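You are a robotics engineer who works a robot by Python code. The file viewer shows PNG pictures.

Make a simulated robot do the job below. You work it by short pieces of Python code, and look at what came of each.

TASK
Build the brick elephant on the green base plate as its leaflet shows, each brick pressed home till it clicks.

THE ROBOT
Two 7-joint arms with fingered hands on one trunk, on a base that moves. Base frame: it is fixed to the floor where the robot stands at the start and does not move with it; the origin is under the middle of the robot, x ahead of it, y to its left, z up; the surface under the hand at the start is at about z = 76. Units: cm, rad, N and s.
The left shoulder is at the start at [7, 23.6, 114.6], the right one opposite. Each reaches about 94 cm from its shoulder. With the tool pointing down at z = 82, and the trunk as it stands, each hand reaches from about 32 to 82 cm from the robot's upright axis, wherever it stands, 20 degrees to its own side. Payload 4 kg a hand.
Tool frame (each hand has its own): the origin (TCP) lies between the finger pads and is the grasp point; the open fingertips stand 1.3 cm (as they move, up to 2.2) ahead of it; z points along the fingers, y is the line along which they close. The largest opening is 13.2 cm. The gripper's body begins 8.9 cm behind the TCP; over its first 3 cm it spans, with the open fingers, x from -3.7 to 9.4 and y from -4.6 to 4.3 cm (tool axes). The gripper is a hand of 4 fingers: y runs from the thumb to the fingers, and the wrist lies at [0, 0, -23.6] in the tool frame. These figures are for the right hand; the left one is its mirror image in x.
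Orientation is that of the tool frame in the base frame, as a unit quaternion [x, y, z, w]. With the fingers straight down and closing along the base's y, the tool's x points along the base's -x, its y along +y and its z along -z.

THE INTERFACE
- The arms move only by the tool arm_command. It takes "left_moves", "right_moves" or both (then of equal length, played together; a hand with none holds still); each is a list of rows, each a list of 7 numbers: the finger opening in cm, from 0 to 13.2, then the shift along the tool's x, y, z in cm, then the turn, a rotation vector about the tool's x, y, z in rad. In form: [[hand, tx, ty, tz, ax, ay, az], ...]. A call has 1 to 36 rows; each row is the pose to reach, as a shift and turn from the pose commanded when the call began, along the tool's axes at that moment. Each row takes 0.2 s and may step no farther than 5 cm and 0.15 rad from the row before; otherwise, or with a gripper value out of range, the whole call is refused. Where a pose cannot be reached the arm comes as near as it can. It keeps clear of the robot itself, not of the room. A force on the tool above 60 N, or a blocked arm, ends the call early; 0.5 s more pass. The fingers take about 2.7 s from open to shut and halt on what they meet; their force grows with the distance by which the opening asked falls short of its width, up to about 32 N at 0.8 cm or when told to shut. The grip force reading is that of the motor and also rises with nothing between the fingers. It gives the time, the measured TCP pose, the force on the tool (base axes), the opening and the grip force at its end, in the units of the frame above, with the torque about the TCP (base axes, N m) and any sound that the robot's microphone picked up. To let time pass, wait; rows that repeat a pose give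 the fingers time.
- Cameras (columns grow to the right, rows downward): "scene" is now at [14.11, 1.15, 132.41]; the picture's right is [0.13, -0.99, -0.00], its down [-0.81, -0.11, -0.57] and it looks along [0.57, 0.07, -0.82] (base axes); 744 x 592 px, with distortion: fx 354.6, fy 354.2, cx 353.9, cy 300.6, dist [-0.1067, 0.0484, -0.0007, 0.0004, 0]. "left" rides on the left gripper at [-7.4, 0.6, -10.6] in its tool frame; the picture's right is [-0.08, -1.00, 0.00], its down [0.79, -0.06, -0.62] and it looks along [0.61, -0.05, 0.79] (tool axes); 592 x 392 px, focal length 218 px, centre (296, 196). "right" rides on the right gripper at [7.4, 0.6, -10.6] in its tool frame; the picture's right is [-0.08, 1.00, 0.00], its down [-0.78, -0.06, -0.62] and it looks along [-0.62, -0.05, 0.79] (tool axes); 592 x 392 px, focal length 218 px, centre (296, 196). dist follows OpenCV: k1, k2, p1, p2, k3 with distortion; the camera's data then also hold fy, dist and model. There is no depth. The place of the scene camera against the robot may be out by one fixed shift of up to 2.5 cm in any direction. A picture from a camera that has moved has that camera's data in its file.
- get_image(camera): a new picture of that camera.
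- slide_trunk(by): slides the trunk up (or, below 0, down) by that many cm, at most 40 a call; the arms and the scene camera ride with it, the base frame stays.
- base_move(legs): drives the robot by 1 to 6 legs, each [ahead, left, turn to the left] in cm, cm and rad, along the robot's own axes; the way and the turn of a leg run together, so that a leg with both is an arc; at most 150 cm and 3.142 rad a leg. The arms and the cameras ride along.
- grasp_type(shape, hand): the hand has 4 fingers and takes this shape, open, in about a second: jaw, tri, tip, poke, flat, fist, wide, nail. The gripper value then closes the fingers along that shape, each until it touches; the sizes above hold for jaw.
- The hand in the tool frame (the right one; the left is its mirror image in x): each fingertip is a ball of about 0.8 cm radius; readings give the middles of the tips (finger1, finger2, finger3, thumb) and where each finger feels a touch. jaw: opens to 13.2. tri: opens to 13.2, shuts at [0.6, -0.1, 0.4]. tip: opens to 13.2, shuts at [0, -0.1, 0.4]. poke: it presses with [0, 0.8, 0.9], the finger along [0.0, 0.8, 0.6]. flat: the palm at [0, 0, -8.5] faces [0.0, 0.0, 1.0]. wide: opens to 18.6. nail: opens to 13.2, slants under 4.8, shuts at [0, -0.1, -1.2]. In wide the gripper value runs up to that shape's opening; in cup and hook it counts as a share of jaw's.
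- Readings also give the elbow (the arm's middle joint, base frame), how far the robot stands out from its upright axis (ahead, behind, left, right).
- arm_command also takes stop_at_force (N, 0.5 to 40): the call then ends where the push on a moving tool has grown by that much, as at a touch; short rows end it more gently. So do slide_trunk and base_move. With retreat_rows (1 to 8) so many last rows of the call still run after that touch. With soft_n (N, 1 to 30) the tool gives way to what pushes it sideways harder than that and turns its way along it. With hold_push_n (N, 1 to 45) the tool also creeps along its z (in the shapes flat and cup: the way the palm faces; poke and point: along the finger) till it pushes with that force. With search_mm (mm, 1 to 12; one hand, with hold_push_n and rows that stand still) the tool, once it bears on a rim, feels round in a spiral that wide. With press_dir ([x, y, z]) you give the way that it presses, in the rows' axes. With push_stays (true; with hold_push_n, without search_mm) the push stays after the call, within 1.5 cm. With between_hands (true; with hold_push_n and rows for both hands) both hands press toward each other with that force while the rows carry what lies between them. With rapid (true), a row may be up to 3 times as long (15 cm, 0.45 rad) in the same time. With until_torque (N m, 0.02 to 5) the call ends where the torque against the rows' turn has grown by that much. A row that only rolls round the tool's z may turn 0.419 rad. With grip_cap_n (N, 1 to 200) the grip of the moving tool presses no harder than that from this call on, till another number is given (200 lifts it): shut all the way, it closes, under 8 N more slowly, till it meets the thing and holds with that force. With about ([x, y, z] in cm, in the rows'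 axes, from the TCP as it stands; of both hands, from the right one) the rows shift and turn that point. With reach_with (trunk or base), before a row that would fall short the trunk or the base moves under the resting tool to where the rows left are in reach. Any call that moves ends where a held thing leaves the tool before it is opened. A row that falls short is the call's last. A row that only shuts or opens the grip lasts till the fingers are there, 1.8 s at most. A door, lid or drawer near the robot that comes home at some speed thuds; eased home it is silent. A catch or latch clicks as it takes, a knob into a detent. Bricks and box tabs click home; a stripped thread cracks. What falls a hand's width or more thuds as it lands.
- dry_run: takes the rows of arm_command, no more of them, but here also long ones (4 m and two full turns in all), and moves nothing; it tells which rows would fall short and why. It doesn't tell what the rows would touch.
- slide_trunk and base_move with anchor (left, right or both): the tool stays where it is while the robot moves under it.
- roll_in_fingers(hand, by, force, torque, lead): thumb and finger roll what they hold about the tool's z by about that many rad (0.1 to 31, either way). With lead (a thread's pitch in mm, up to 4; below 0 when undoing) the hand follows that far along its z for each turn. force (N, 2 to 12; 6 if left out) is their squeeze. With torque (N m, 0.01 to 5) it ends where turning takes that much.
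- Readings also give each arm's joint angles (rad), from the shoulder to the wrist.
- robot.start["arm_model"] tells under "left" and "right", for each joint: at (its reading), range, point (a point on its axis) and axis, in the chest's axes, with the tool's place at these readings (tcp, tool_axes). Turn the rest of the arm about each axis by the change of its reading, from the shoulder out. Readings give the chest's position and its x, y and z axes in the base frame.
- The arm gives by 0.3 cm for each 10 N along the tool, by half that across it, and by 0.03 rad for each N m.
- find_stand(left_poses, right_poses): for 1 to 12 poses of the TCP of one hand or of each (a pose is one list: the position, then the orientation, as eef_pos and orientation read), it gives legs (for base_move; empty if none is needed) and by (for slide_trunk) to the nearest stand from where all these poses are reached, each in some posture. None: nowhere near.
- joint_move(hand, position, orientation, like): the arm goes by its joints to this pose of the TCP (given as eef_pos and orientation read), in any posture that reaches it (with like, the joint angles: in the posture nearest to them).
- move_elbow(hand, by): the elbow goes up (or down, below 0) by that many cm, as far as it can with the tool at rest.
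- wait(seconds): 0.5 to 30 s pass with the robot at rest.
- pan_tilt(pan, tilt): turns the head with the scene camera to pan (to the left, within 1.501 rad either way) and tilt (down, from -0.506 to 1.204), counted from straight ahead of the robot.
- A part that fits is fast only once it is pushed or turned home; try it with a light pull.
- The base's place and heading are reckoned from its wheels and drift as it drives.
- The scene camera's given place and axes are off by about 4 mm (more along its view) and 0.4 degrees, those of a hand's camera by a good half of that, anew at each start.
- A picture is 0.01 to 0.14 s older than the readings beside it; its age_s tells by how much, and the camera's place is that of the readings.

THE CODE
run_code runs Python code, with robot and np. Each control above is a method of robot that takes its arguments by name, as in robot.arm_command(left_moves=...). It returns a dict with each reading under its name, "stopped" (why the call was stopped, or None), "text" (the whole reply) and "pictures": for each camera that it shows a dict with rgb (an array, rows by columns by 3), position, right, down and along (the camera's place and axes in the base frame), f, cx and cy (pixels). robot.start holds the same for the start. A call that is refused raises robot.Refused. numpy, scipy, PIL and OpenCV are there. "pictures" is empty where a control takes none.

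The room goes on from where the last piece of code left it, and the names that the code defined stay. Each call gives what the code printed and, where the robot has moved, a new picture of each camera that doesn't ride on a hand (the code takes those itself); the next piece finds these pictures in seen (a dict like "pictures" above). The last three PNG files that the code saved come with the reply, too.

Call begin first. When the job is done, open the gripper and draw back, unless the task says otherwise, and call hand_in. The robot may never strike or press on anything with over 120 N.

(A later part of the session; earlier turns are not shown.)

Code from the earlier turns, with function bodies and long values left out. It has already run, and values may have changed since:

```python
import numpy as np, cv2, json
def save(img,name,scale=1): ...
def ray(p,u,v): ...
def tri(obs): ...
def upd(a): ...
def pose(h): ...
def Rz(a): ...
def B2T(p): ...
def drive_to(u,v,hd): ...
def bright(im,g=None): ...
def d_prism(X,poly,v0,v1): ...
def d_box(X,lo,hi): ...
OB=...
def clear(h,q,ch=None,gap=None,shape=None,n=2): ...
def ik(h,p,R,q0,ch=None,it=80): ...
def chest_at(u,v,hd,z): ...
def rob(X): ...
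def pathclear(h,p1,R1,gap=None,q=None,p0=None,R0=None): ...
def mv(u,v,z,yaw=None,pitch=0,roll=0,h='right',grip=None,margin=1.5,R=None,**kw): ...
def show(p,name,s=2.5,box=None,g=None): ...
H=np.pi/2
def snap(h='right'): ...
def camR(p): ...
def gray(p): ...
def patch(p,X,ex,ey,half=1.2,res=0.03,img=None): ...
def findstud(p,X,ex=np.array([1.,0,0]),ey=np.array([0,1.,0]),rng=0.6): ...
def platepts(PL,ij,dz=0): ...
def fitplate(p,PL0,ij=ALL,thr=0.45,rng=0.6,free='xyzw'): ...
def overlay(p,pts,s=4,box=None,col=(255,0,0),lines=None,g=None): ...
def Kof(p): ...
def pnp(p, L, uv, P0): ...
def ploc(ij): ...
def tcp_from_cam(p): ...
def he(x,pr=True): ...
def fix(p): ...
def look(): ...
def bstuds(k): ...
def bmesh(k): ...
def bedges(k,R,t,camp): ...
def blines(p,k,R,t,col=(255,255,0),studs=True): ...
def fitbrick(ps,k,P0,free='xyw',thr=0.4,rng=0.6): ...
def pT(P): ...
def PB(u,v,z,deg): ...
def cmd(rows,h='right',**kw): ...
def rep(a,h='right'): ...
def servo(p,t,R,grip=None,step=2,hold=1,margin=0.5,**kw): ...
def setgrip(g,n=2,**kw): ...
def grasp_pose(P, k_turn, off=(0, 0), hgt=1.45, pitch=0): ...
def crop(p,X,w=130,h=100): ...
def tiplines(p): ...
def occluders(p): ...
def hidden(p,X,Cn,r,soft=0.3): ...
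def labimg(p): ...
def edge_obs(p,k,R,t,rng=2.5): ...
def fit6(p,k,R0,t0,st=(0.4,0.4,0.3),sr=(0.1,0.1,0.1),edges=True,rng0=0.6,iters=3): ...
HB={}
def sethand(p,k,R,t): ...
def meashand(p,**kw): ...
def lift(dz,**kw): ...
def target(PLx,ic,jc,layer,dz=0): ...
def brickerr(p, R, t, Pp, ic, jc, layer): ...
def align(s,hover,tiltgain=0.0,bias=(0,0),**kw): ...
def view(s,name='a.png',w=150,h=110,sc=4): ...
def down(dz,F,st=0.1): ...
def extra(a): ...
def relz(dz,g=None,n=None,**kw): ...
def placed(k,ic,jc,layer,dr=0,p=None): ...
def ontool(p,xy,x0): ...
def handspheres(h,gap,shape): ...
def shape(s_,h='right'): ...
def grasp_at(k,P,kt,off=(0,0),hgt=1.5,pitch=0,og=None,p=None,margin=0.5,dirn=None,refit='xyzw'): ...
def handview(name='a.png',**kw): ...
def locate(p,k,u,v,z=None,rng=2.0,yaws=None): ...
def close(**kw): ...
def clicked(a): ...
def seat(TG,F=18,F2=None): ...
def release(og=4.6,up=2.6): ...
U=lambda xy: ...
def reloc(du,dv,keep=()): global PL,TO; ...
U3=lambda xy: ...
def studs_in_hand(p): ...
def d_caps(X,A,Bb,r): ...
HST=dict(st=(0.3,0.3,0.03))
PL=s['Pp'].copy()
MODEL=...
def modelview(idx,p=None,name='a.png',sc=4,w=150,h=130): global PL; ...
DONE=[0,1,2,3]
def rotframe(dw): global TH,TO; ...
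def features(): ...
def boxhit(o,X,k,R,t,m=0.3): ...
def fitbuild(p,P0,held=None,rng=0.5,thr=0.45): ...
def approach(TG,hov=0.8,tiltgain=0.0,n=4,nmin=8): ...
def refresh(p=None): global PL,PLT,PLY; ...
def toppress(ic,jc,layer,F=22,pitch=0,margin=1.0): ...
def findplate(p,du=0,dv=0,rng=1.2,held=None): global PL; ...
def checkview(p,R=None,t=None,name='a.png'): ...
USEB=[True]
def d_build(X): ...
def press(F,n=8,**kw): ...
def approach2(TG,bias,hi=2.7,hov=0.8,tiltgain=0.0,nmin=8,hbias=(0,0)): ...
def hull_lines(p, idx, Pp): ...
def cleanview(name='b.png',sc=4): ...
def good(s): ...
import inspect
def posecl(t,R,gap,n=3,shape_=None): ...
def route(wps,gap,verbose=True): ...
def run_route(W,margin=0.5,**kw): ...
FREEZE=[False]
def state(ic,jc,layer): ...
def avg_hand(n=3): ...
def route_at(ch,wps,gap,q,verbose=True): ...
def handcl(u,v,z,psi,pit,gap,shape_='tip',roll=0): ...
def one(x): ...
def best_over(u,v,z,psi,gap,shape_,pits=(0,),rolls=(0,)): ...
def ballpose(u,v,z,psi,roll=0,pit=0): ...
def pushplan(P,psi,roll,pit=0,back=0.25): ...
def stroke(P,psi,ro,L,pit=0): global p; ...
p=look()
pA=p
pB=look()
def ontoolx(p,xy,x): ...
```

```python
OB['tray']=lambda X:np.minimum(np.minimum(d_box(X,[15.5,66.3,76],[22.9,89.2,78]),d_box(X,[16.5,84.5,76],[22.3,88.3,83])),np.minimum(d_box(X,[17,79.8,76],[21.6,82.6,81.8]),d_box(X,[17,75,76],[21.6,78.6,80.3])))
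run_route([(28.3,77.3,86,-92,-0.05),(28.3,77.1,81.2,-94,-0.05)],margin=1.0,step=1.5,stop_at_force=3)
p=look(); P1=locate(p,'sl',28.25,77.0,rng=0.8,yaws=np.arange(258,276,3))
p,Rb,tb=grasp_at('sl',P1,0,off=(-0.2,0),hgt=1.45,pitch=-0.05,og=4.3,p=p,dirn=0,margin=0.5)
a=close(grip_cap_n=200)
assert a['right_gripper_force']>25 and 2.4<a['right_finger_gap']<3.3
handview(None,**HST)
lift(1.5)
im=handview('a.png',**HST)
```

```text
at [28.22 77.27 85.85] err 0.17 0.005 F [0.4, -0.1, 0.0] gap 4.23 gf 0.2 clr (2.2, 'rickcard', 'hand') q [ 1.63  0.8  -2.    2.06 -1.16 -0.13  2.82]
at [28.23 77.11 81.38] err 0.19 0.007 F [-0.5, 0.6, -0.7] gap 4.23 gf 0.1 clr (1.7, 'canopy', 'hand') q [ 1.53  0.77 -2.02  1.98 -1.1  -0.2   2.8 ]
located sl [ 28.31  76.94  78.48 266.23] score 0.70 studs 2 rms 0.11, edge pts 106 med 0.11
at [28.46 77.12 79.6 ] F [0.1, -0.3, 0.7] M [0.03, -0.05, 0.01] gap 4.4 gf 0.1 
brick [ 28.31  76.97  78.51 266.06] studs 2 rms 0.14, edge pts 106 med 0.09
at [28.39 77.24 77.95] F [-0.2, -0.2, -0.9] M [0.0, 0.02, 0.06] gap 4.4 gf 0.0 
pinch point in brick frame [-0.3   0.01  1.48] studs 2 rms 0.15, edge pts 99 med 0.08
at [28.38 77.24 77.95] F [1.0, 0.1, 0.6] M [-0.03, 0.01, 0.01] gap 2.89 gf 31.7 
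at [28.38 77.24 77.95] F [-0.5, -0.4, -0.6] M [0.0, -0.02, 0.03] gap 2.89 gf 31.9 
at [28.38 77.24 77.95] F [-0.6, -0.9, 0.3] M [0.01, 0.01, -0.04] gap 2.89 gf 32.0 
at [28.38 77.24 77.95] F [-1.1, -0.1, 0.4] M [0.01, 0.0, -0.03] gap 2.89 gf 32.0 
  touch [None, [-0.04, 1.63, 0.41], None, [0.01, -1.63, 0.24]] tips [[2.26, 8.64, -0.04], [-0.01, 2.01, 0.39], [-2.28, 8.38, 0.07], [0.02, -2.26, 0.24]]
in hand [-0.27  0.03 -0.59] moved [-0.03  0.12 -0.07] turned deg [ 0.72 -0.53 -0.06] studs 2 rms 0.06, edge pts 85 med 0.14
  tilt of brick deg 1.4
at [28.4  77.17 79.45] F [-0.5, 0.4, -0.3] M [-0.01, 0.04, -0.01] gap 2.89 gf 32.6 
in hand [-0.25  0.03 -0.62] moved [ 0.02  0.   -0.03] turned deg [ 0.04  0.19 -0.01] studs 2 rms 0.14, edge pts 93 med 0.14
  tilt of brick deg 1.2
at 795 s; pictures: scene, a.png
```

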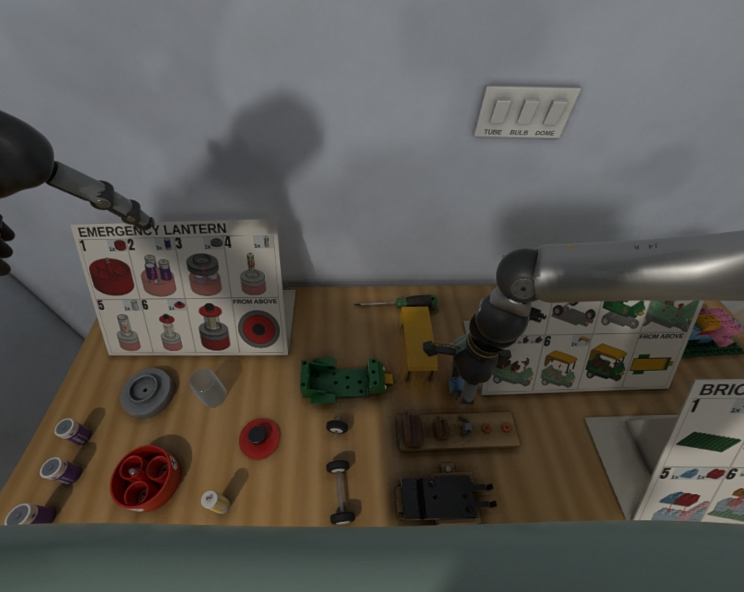

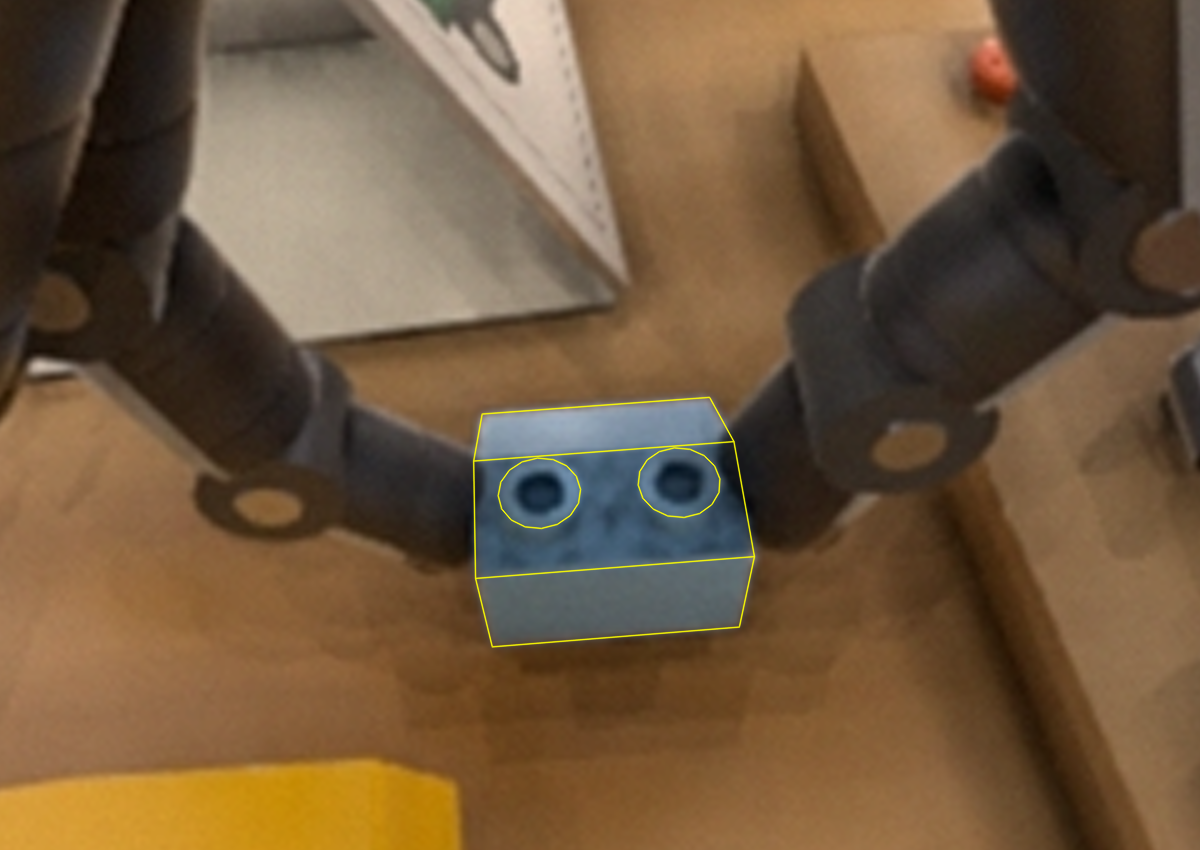

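```python
run_route([(28.3,77.1,82,-94,-0.05),(28.3,77.3,86.5,-92,-0.05)],margin=0.8,step=1.5,stop_at_force=3)
run_route([(27.5,82,93,-65,-0.05),(27,84,106,-40,-0.05),(26,78,117,-40,-0.05)])
drive_to(-13,42,0)
run_route([(38,14,114,-60,-0.05),(40,15,94,-86,-0.05)])
p=look(); R,t=meashand(p,**HST); findplate(p,held=('sl',R,t)); checkview(p,R,t)
```

```text
at [28.46 76.92 82.03] err 0.24 0.003 F [-0.2, -0.5, -0.2] gap 2.89 gf 32.1 clr (1.5, 'canopy', 'hand') q [ 1.55  0.78 -2.02  2.   -1.09 -0.19  2.8 ]
at [28.23 77.46 86.6 ] err 0.20 0.003 F [-0.2, 0.3, -0.5] gap 2.89 gf 32.0 clr (2.0, 'rickcard', 'hand') q [ 1.63  0.8  -1.97  2.07 -1.18 -0.12  2.84]
at [27.49 82.02 93.01] err 0.03 0.003 F [0.2, -0.4, 0.0] gap 2.89 gf 32.2 clr (4.0, 'rickcard', 'hand') q [ 1.77  0.68 -1.93  2.13 -1.25  0.04  2.56]
at [ 26.99  84.02 105.81] err 0.19 0.005 F [-0.5, -0.7, -0.5] gap 2.9 gf 32.1 clr (11.1, 'canopy', 'hand') q [ 2.18  0.61 -1.97  2.18 -1.23  0.42  2.24]
at [ 26.03  77.95 117.  ] err 0.06 0.006 F [0.8, -0.1, 0.1] gap 2.9 gf 32.4 clr (18.0, 'rickcard', 'hand') q [ 2.54  0.73 -2.07  2.15 -1.32  0.73  2.05]
base T [-13.4   41.64   0.  ] 8.567384141727752e-05 None
at [ 37.94  14.08 114.09] err 0.14 0.002 F [-0.1, 1.1, -0.7] gap 2.9 gf 32.1 clr (10.4, 'wall', 'hand') q [ 2.46  0.69 -2.32  1.79 -1.31  0.65  1.98]
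at [39.99 14.98 93.94] err 0.06 0.002 F [0.2, -1.1, -0.6] gap 2.89 gf 32.0 clr (5.8, 'rickcard', 'hand') q [ 1.93  0.76 -2.16  1.76 -1.15  0.22  2.46]
in hand [-0.25  0.03 -0.62] moved [ 0.  0. -0.] turned deg [-0.86  0.19 -0.38] studs 2 rms 0.26, edge pts 90 med 0.12
plate off by [ 0.35 -0.16] yaw 0.5251831107081131 z 77.06231962741236 22 0.19978326205058675
at 810 s; pictures: scene, a.png
```

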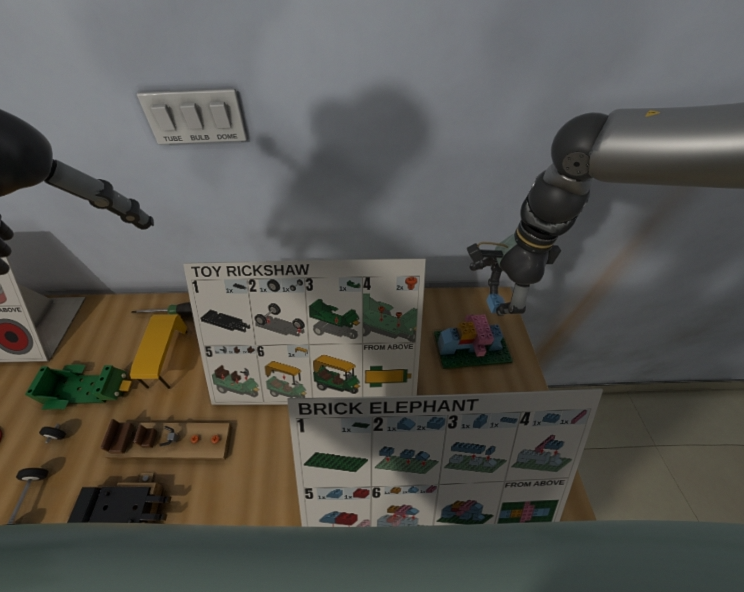

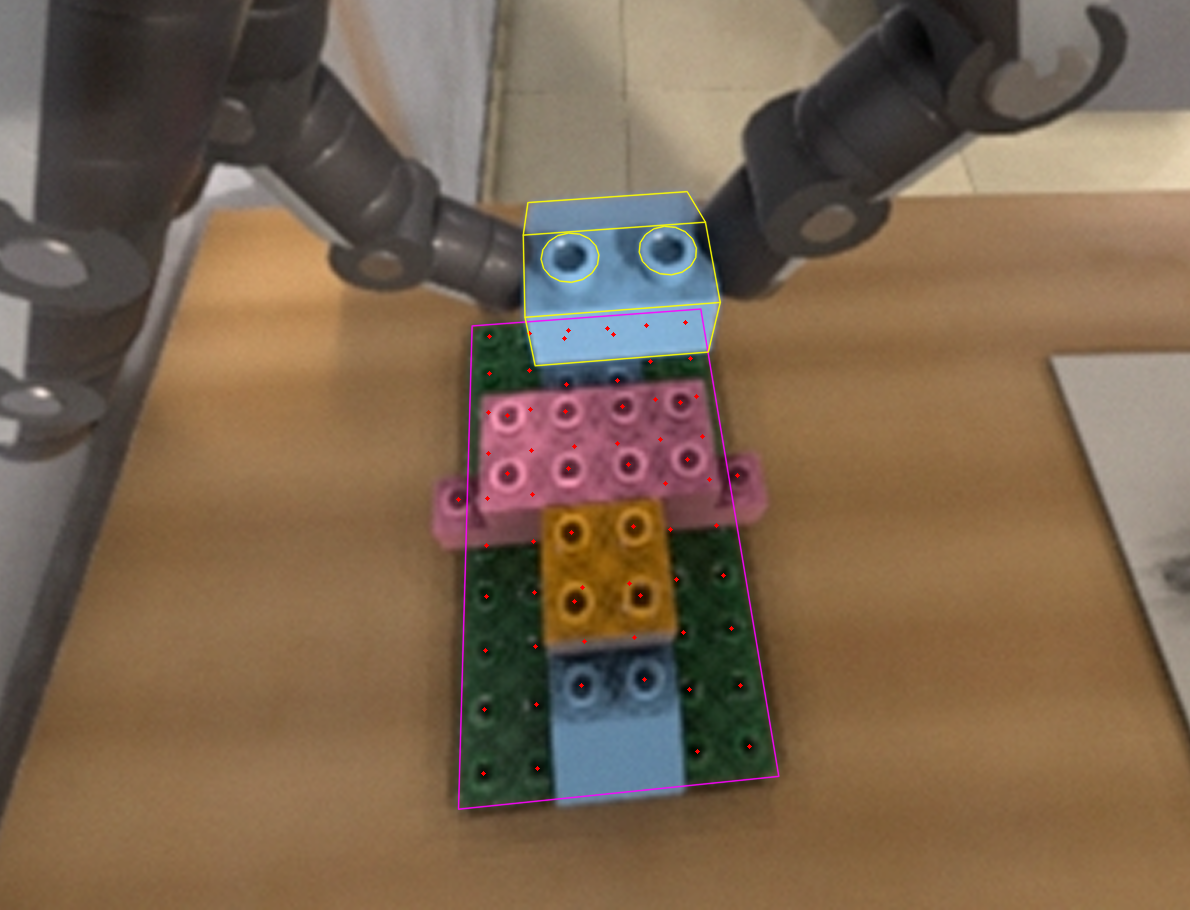

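```python
TG=(6.5,2.5,3); print(HB['dir'])
USEB[0]=False
s=state(*TG)
align(s,5.0,0.4,bias=(0.25,0),stop_at_force=3); avg_hand(); FREEZE[0]=True
s=approach2(TG,(0.25,0),hbias=(0.04,0))
view(s)
```

```text
0
in hand [-0.25  0.03 -0.62] moved [-0.  0.  0.] turned deg [0.02 0.02 0.01] studs 2 rms 0.26, edge pts 90 med 0.13
plate [ 40.17  15.23  77.07 -86.22] 22 0.18 | ERR [-2.81 -0.55  9.82] deg [ 0.04 -0.85  0.16]
at [40.45 12.06 89.11] F [0.1, -0.7, 0.3] M [-0.02, -0.01, 0.01] gap 2.89 gf 32.1 
in hand [-0.25  0.04 -0.62] moved [-0.01  0.01  0.  ] turned deg [ 0.09  0.08 -0.15] studs 2 rms 0.30, edge pts 90 med 0.14
in hand [-0.26  0.04 -0.62] moved [-0. -0.  0.] turned deg [0.   0.02 0.11] studs 2 rms 0.30, edge pts 89 med 0.14
in hand [-0.26  0.04 -0.62] moved [-0.  0.  0.] turned deg [-0.03 -0.03 -0.08] studs 2 rms 0.29, edge pts 90 med 0.15
plate [ 40.2   15.32  77.04 -86.25] 23 0.26 | ERR [ 0.34 -0.15  4.94] deg [-0.02 -0.74  0.22]
at [40.47 12.18 86.82] F [-0.7, 1.0, -0.9] M [-0.07, 0.02, 0.01] gap 2.89 gf 32.1 
plate [ 40.19  15.17  77.09 -86.31] 22 0.32 | ERR [0.25 0.12 2.7 ] deg [-0.22 -0.76 -0.32]
at [40.51 12.16 86.7 ] F [0.5, -0.6, -0.2] M [-0.02, 0.0, 0.01] gap 2.89 gf 31.8 
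plate [ 40.22  15.24  77.02 -86.21] 22 0.3 | ERR [ 0.2  -0.07  2.72] deg [-0.09 -0.74  0.31]
at [40.49 12.11 85.06] F [-0.5, -0.6, -0.9] M [0.01, 0.03, 0.0] gap 2.89 gf 32.2 
plate [ 40.19  15.25  77.06 -86.31] 19 0.31 | ERR [0.3  0.04 0.93] deg [-0.36 -0.8  -0.24]
at [40.54 12.29 84.9 ] F [0.1, 0.8, -0.2] M [-0.02, 0.0, 0.02] gap 2.89 gf 32.3 
plate [ 40.24  15.23  77.09 -86.24] 19 0.31 | ERR [0.05 0.05 0.78] deg [-0.36 -0.77 -0.19]
at 817 s; pictures: scene, a.png
```

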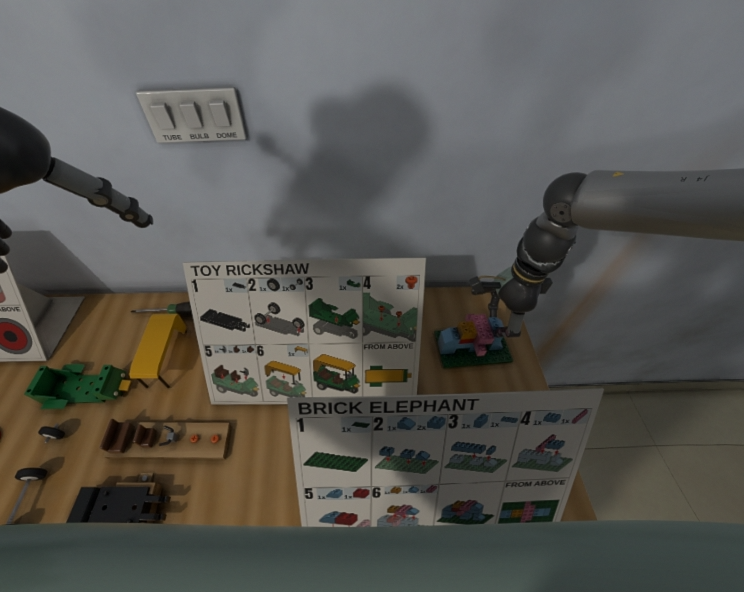

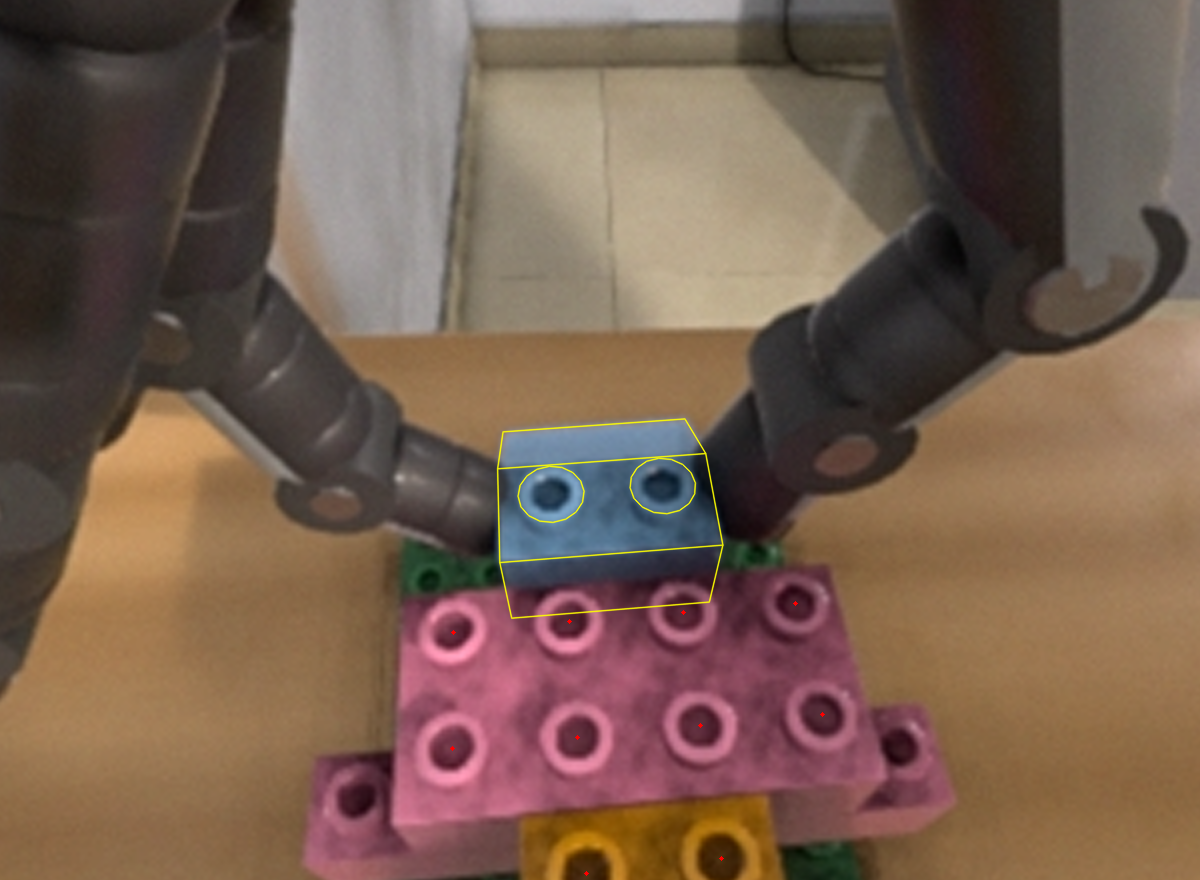

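```python
USEB[0]=False
for i in range(3):
    a=align(s,0.75,0,bias=(0.03,-0.01),stop_at_force=3); s=state(*TG)
    if abs(s['d'][1])<0.04 and abs(s['d'][0]-0.03)<0.06: break
s,c=seat(TG,19,24)
print('click',c); view(s)
FREEZE[0]=False
```

```text
at [40.43 12.48 84.86] F [0.3, 0.1, 0.1] M [-0.01, 0.02, 0.03] gap 2.89 gf 31.9 
plate [ 40.29  15.14  77.09 -86.18] 19 0.36 | ERR [-0.01 -0.07  0.8 ] deg [-0.36 -0.85  0.26]
at [40.54 12.42 84.93] F [0.2, 0.2, -0.4] M [0.02, -0.02, 0.01] gap 2.89 gf 31.8 
plate [ 40.27  15.28  77.21 -86.25] 20 0.35 | ERR [0.02 0.04 0.71] deg [-0.3  -0.7   0.26]
at [40.33 12.34 84.84] F [0.1, -0.1, -0.1] M [0.01, -0.02, 0.0] gap 2.89 gf 31.6 
plate [ 40.21  15.2   77.06 -86.16] 18 0.34 | ERR [ 0.11 -0.06  0.74] deg [ 0.13 -0.85 -0.31]
at [40.42 12.36 84.41] F [0.1, -0.1, 0.0] M [0.03, -0.01, 0.05] gap 2.89 gf 32.4 STOP: stopped in row 6 (right hand): the force on the tool changed by as much as was asked; the commanded pose now lies on the row's line, as far along as the tool got
plate [ 40.16  15.24  77.09 -86.58] 19 0.35 | ERR [ 0.   -0.01  0.36] deg [ 0.05 -0.88  0.1 ]
at [40.4  12.49 84.08] F [-3.4, -3.6, 19.2] M [0.02, 0.03, 0.03] gap 2.95 gf 31.6 
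  > heard: click
  meanF [-2.24, -2.93, 14.79] touch [None, [-0.01, 1.53, 0.42], None, [-0.05, -1.62, 0.24]]
plate [ 40.24  15.33  77.09 -86.54] 19 0.35 | ERR [ 0.01  0.01 -0.11] deg [ 0.34 -0.83  0.02]
click True
at 822 s; pictures: scene, a.png
```

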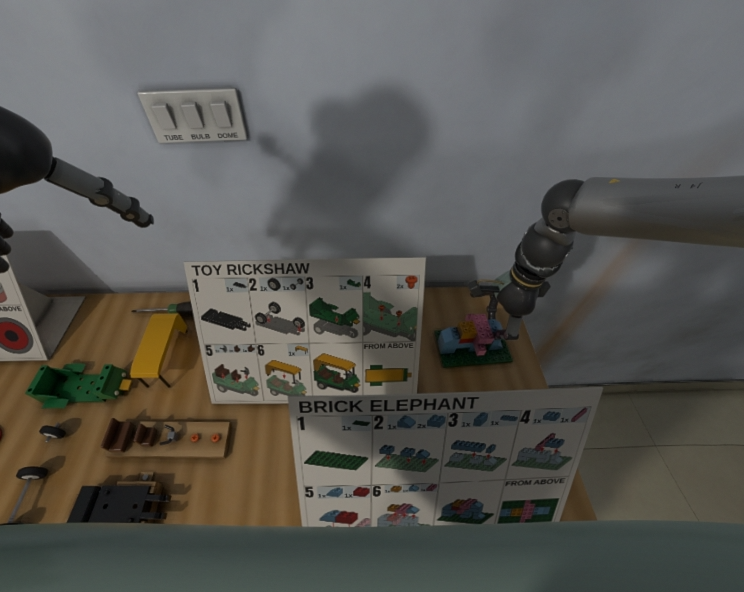

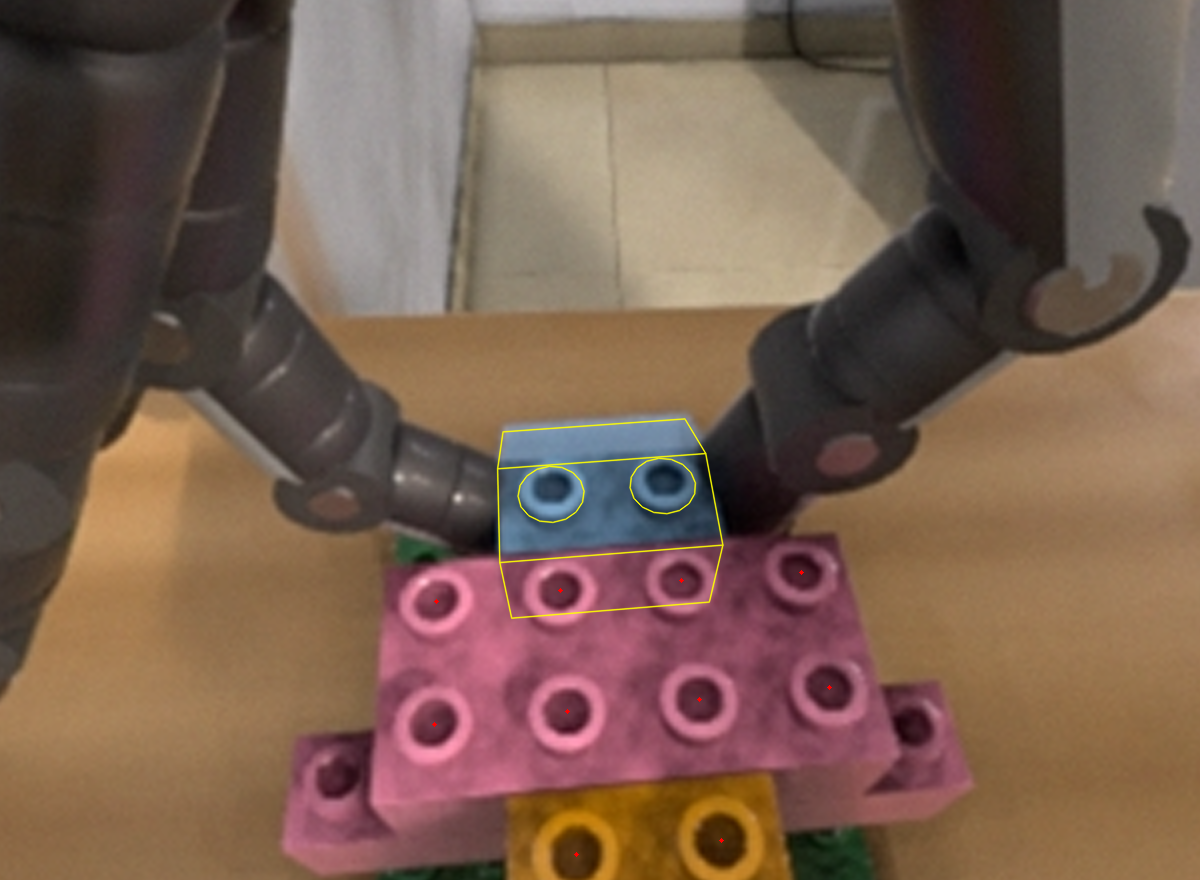

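```python
USEB[0]=False; release(); DONE.append(9); USEB[0]=True
mv(40,12,92,np.radians(-86),-0.05,margin=0.3)
im=cleanview('c.png')
W=[(38,10,93,0,0),(31,13,87,3.5,0.2)]
cs=route(W,9)
print(sorted(DONE))
```

```text
at [40.45 12.41 84.16] F [-0.7, -0.9, 2.0] M [0.05, -0.08, 0.05] gap 2.94 gf 32.2 
at [40.45 12.37 83.96] F [-0.3, -0.2, 0.1] M [0.0, -0.02, 0.02] gap 4.62 gf 0.1 
at [40.43 12.43 86.64] F [0.2, 0.8, 0.4] M [0.02, 0.0, 0.0] gap 4.62 gf 0.1 
at [40.08 12.01 91.98] err 0.08 0.007 F [1.2, 1.0, 0.2] gap 4.62 gf 0.1 clr (2.5, 'build', 'hand') q [ 1.86  0.83 -2.12  1.7  -1.18  0.19  2.34]
plate [ 40.21  15.26  77.09 -86.51] 24 0.19
(38, 10, 93, 0, 0) (6.2, 'build', 'hand', 0.11) 0.01 [ 2.02  0.81 -2.33  1.79 -1.1   0.21  0.9 ]
(31, 13, 87, 3.5, 0.2) (3.8, 'elcard', 'hand', 1.0) 0.0 [ 1.94  0.97 -2.39  2.17 -0.93 -0.27  0.99]
[0, 1, 2, 3, 4, 5, 6, 7, 8, 9, 10, 11]
at 828 s; pictures: scene, c.png
```

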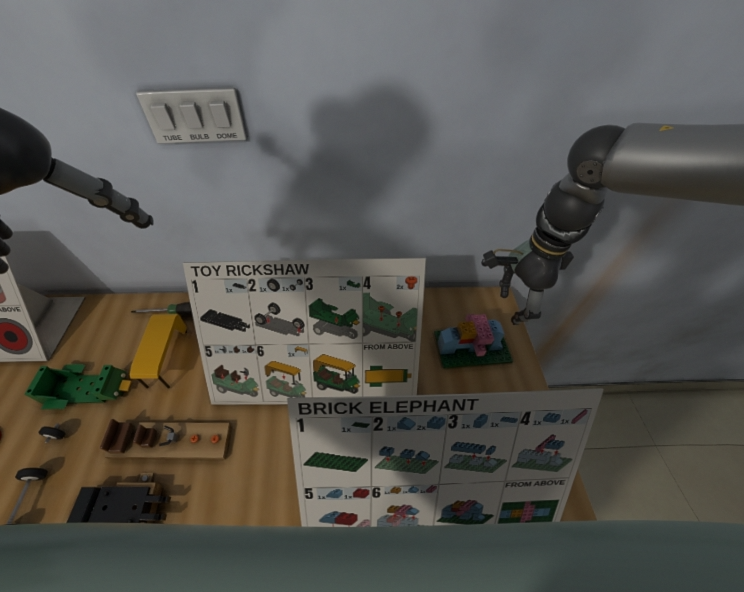

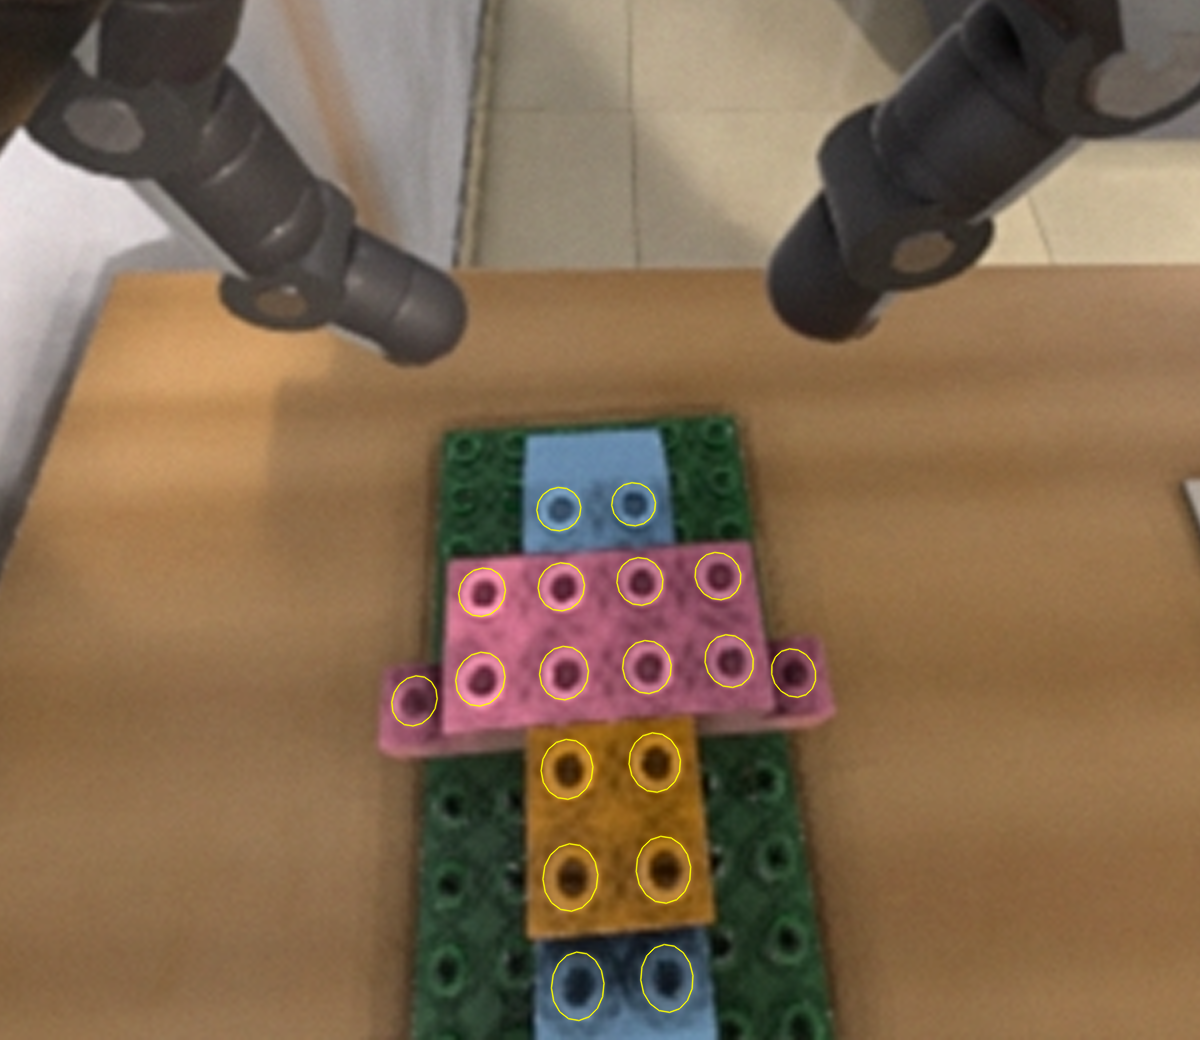

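```python
W=[(38,10,94,0,0),(31,14,89,3.5,0.1),(30,14.5,83,3.5,0.15)]
cs=route(W,13)
assert min(c[0] for c in cs)>1.8
run_route(W[:2],grip=13); run_route(W[2:],step=1.5,stop_at_force=3)
p=refresh()
Lm=[]
for i in DONE:
    k,ic,jc,la,dr=MODEL[i]; V,F=bmesh(k); Rm=Rz(PL[3]+dr*H); X=V@Rm.T+target(PL,ic,jc,la)
    for f_ in F:
        Xf=X[f_]; nrm=np.cross(Xf[1]-Xf[0],Xf[2]-Xf[1]); nrm/=np.linalg.norm(nrm)
        if abs(nrm@(Rz(PL[3])@[0,1,0]))>0.99 and ((Xf.mean(0)-target(PL,ic,jc,la))@(Rz(PL[3])@[0,1,0]))<0: Lm.append((np.vstack([Xf,Xf[:1]]),(255,255,0)))
box=crop(p,PL[:3]+[0,0,3],130,85)
save(overlay(p,[],5.5,box,lines=[]),'a.png'); save(overlay(p,[],5.5,box,lines=Lm),'b.png')
```

```text
(38, 10, 94, 0, 0) (6.9, 'build', 'hand', 0.11) 0.01 [ 2.04  0.82 -2.32  1.8  -1.12  0.22  0.9 ]
(31, 14, 89, 3.5, 0.1) (3.3, 'elcard', 'hand', 1.0) 0.0 [ 1.97  0.9  -2.34  2.12 -1.01 -0.1   1.05]
(30, 14.5, 83, 3.5, 0.15) (2.9, 'elgus', 'hand', 1.0) 0.0 [ 1.82  0.89 -2.38  2.11 -0.87 -0.28  1.01]
at [37.94  9.83 94.04] err 0.18 0.006 F [0.8, -0.4, 0.7] gap 13.15 gf 0.1 clr (6.9, 'build', 'hand') q [ 2.    0.86 -2.25  1.82 -1.17  0.18  0.89]
at [30.9  14.1  89.05] err 0.15 0.012 F [-0.3, 0.6, 0.7] gap 13.15 gf 0.0 clr (3.3, 'elcard', 'hand') q [ 1.85  0.97 -2.16  2.13 -1.13 -0.13  1.02]
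at [30.01 14.41 82.92] err 0.12 0.009 F [-0.8, -0.1, 0.0] gap 13.15 gf 0.0 clr (2.9, 'elgus', 'hand') q [ 1.7   0.96 -2.2   2.11 -1.   -0.32  0.99]
plate [ 40.05  15.28  77.09 -86.37] 32 0.18
at 835 s; pictures: scene, a.png, b.png
```

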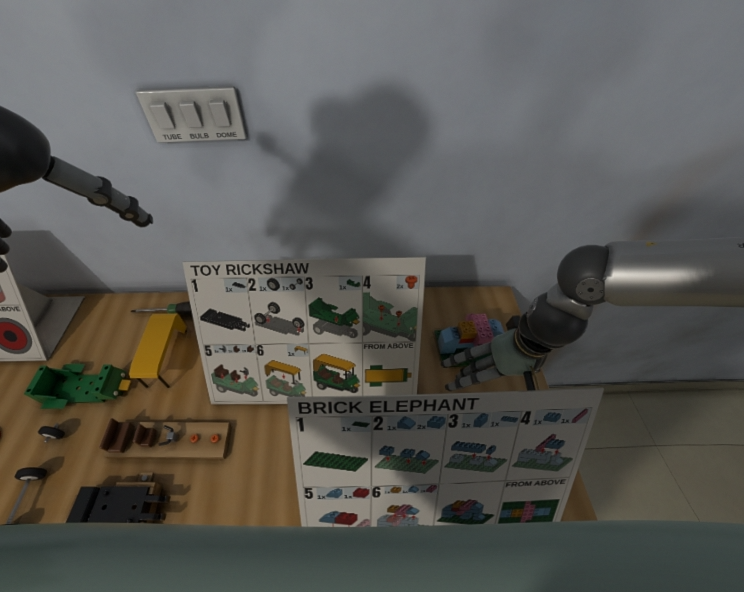

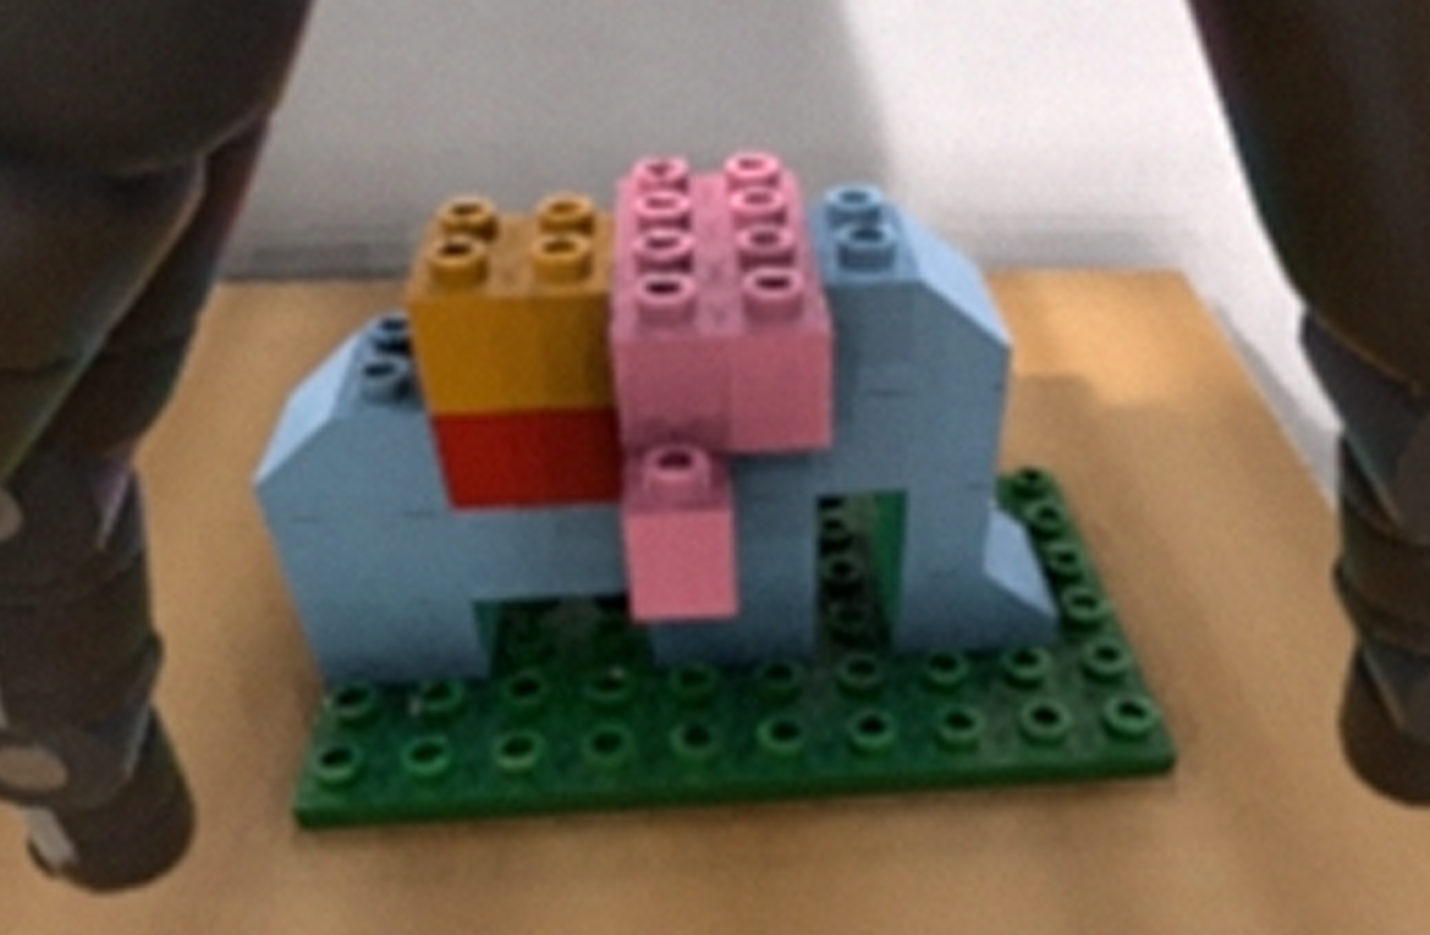

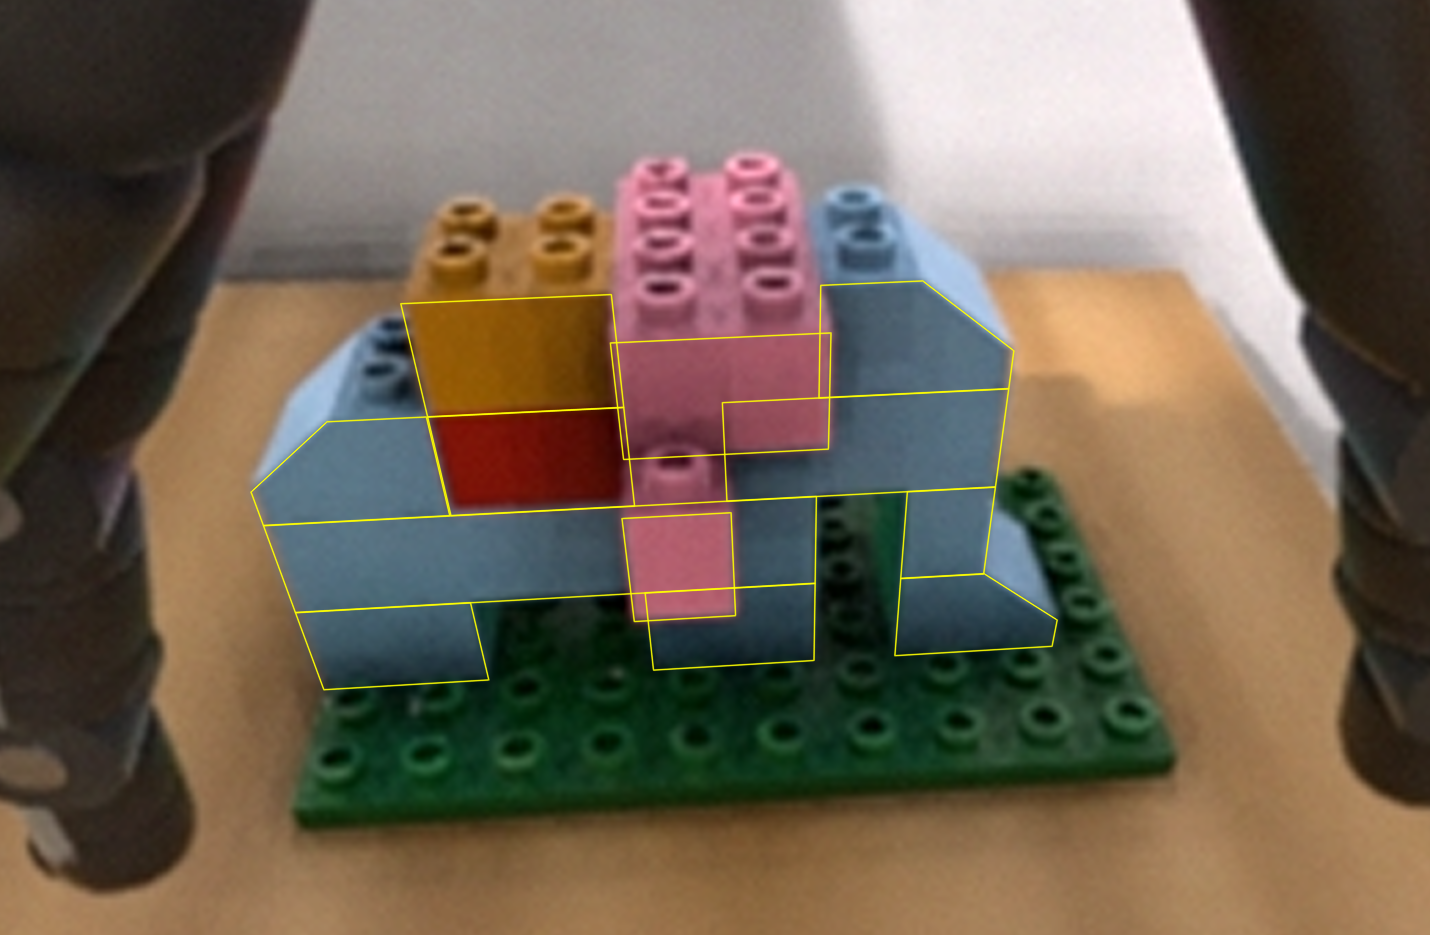

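```python
run_route([(31,14,90,3.5,0.1),(34,13,104,3.5,0),(34,14,115,30,0),(28,18,119,45,0)])
a=upd(robot.wait(seconds=2))
print({k:a[k] for k in ('right_finger_gap','left_finger_gap','right_contact_force','left_contact_force')}, B2T(pose('right')[0]),B2T(pose('left')[0]))
sc=robot.get_image(camera='scene')['pictures']['scene']
save(bright(sc['rgb'][230:530,0:620]),'a.png',2.3)
save(bright(robot.start['pictures']['scene']['rgb']),'b.png',1.6)
```

```text
at [31.01 14.04 89.91] err 0.10 0.010 F [0.5, 0.2, -0.3] gap 13.15 gf 0.0 clr (2.9, 'elcard', 'hand') q [ 1.87  0.98 -2.14  2.15 -1.16 -0.13  1.04]
at [ 34.14  12.91 104.15] err 0.22 0.007 F [0.6, 0.0, -1.0] gap 13.15 gf 0.2 clr (2.6, 'elcard', 'hand') q [ 2.22  0.89 -2.15  2.   -1.35  0.34  0.96]
at [ 33.89  14.02 114.99] err 0.11 0.000 F [0.4, 0.0, -0.2] gap 13.15 gf 0.1 clr (8.7, 'rickcard', 'hand') q [ 2.56  0.74 -2.31  1.95 -1.34  0.62  0.48]
at [ 27.96  18.2  118.97] err 0.20 0.006 F [-0.7, 0.6, 0.1] gap 13.15 gf 0.0 clr (14.7, 'elcard', 'hand') q [ 2.69  0.74 -2.21  2.12 -1.36  0.75  0.4 ]
{'right_finger_gap': 13.15, 'left_finger_gap': 13.19, 'right_contact_force': [0.0, -0.1, 0.2], 'left_contact_force': [0.7, -0.5, 1.5]} [ 27.99  18.15 118.94] [ 28.82  73.91 120.96]
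at 842 s; pictures: scene, a.png, b.png
```

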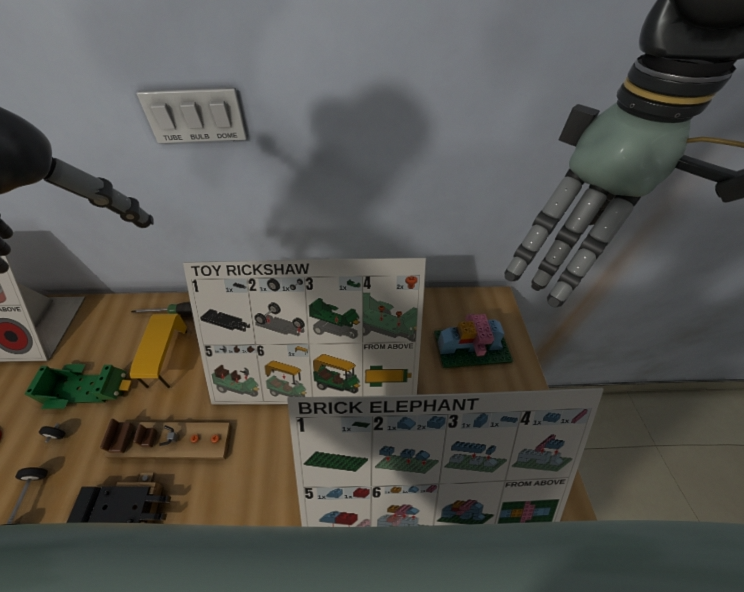

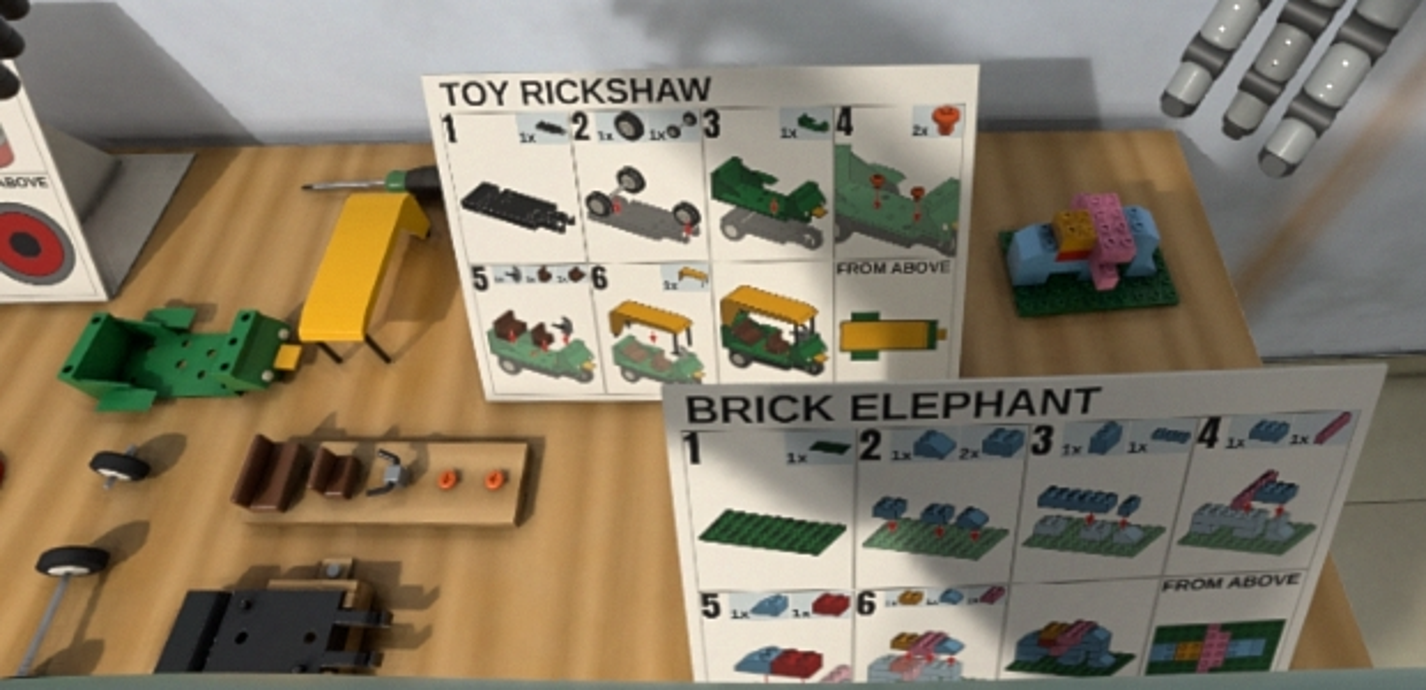

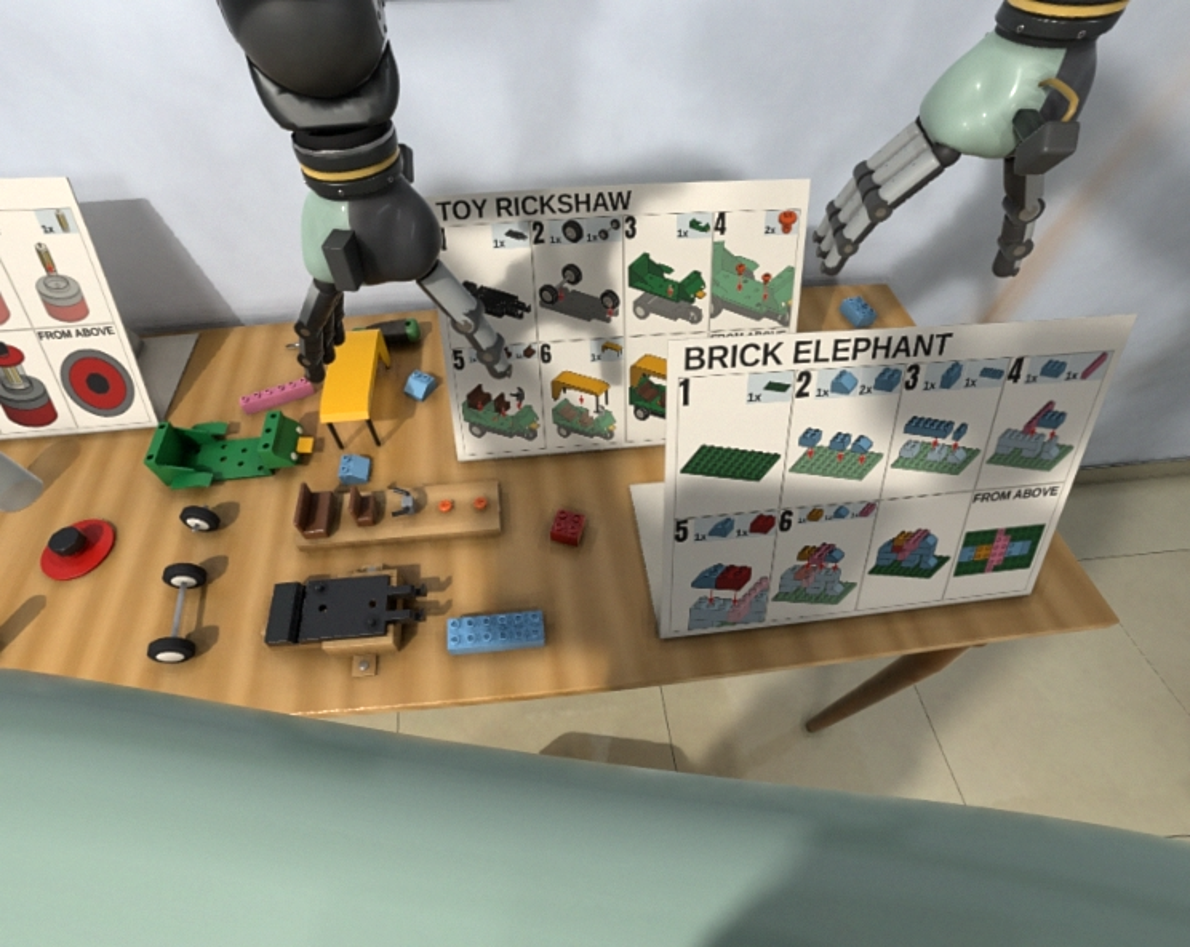

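Request:
hand_in()

```text
Handed in.
```

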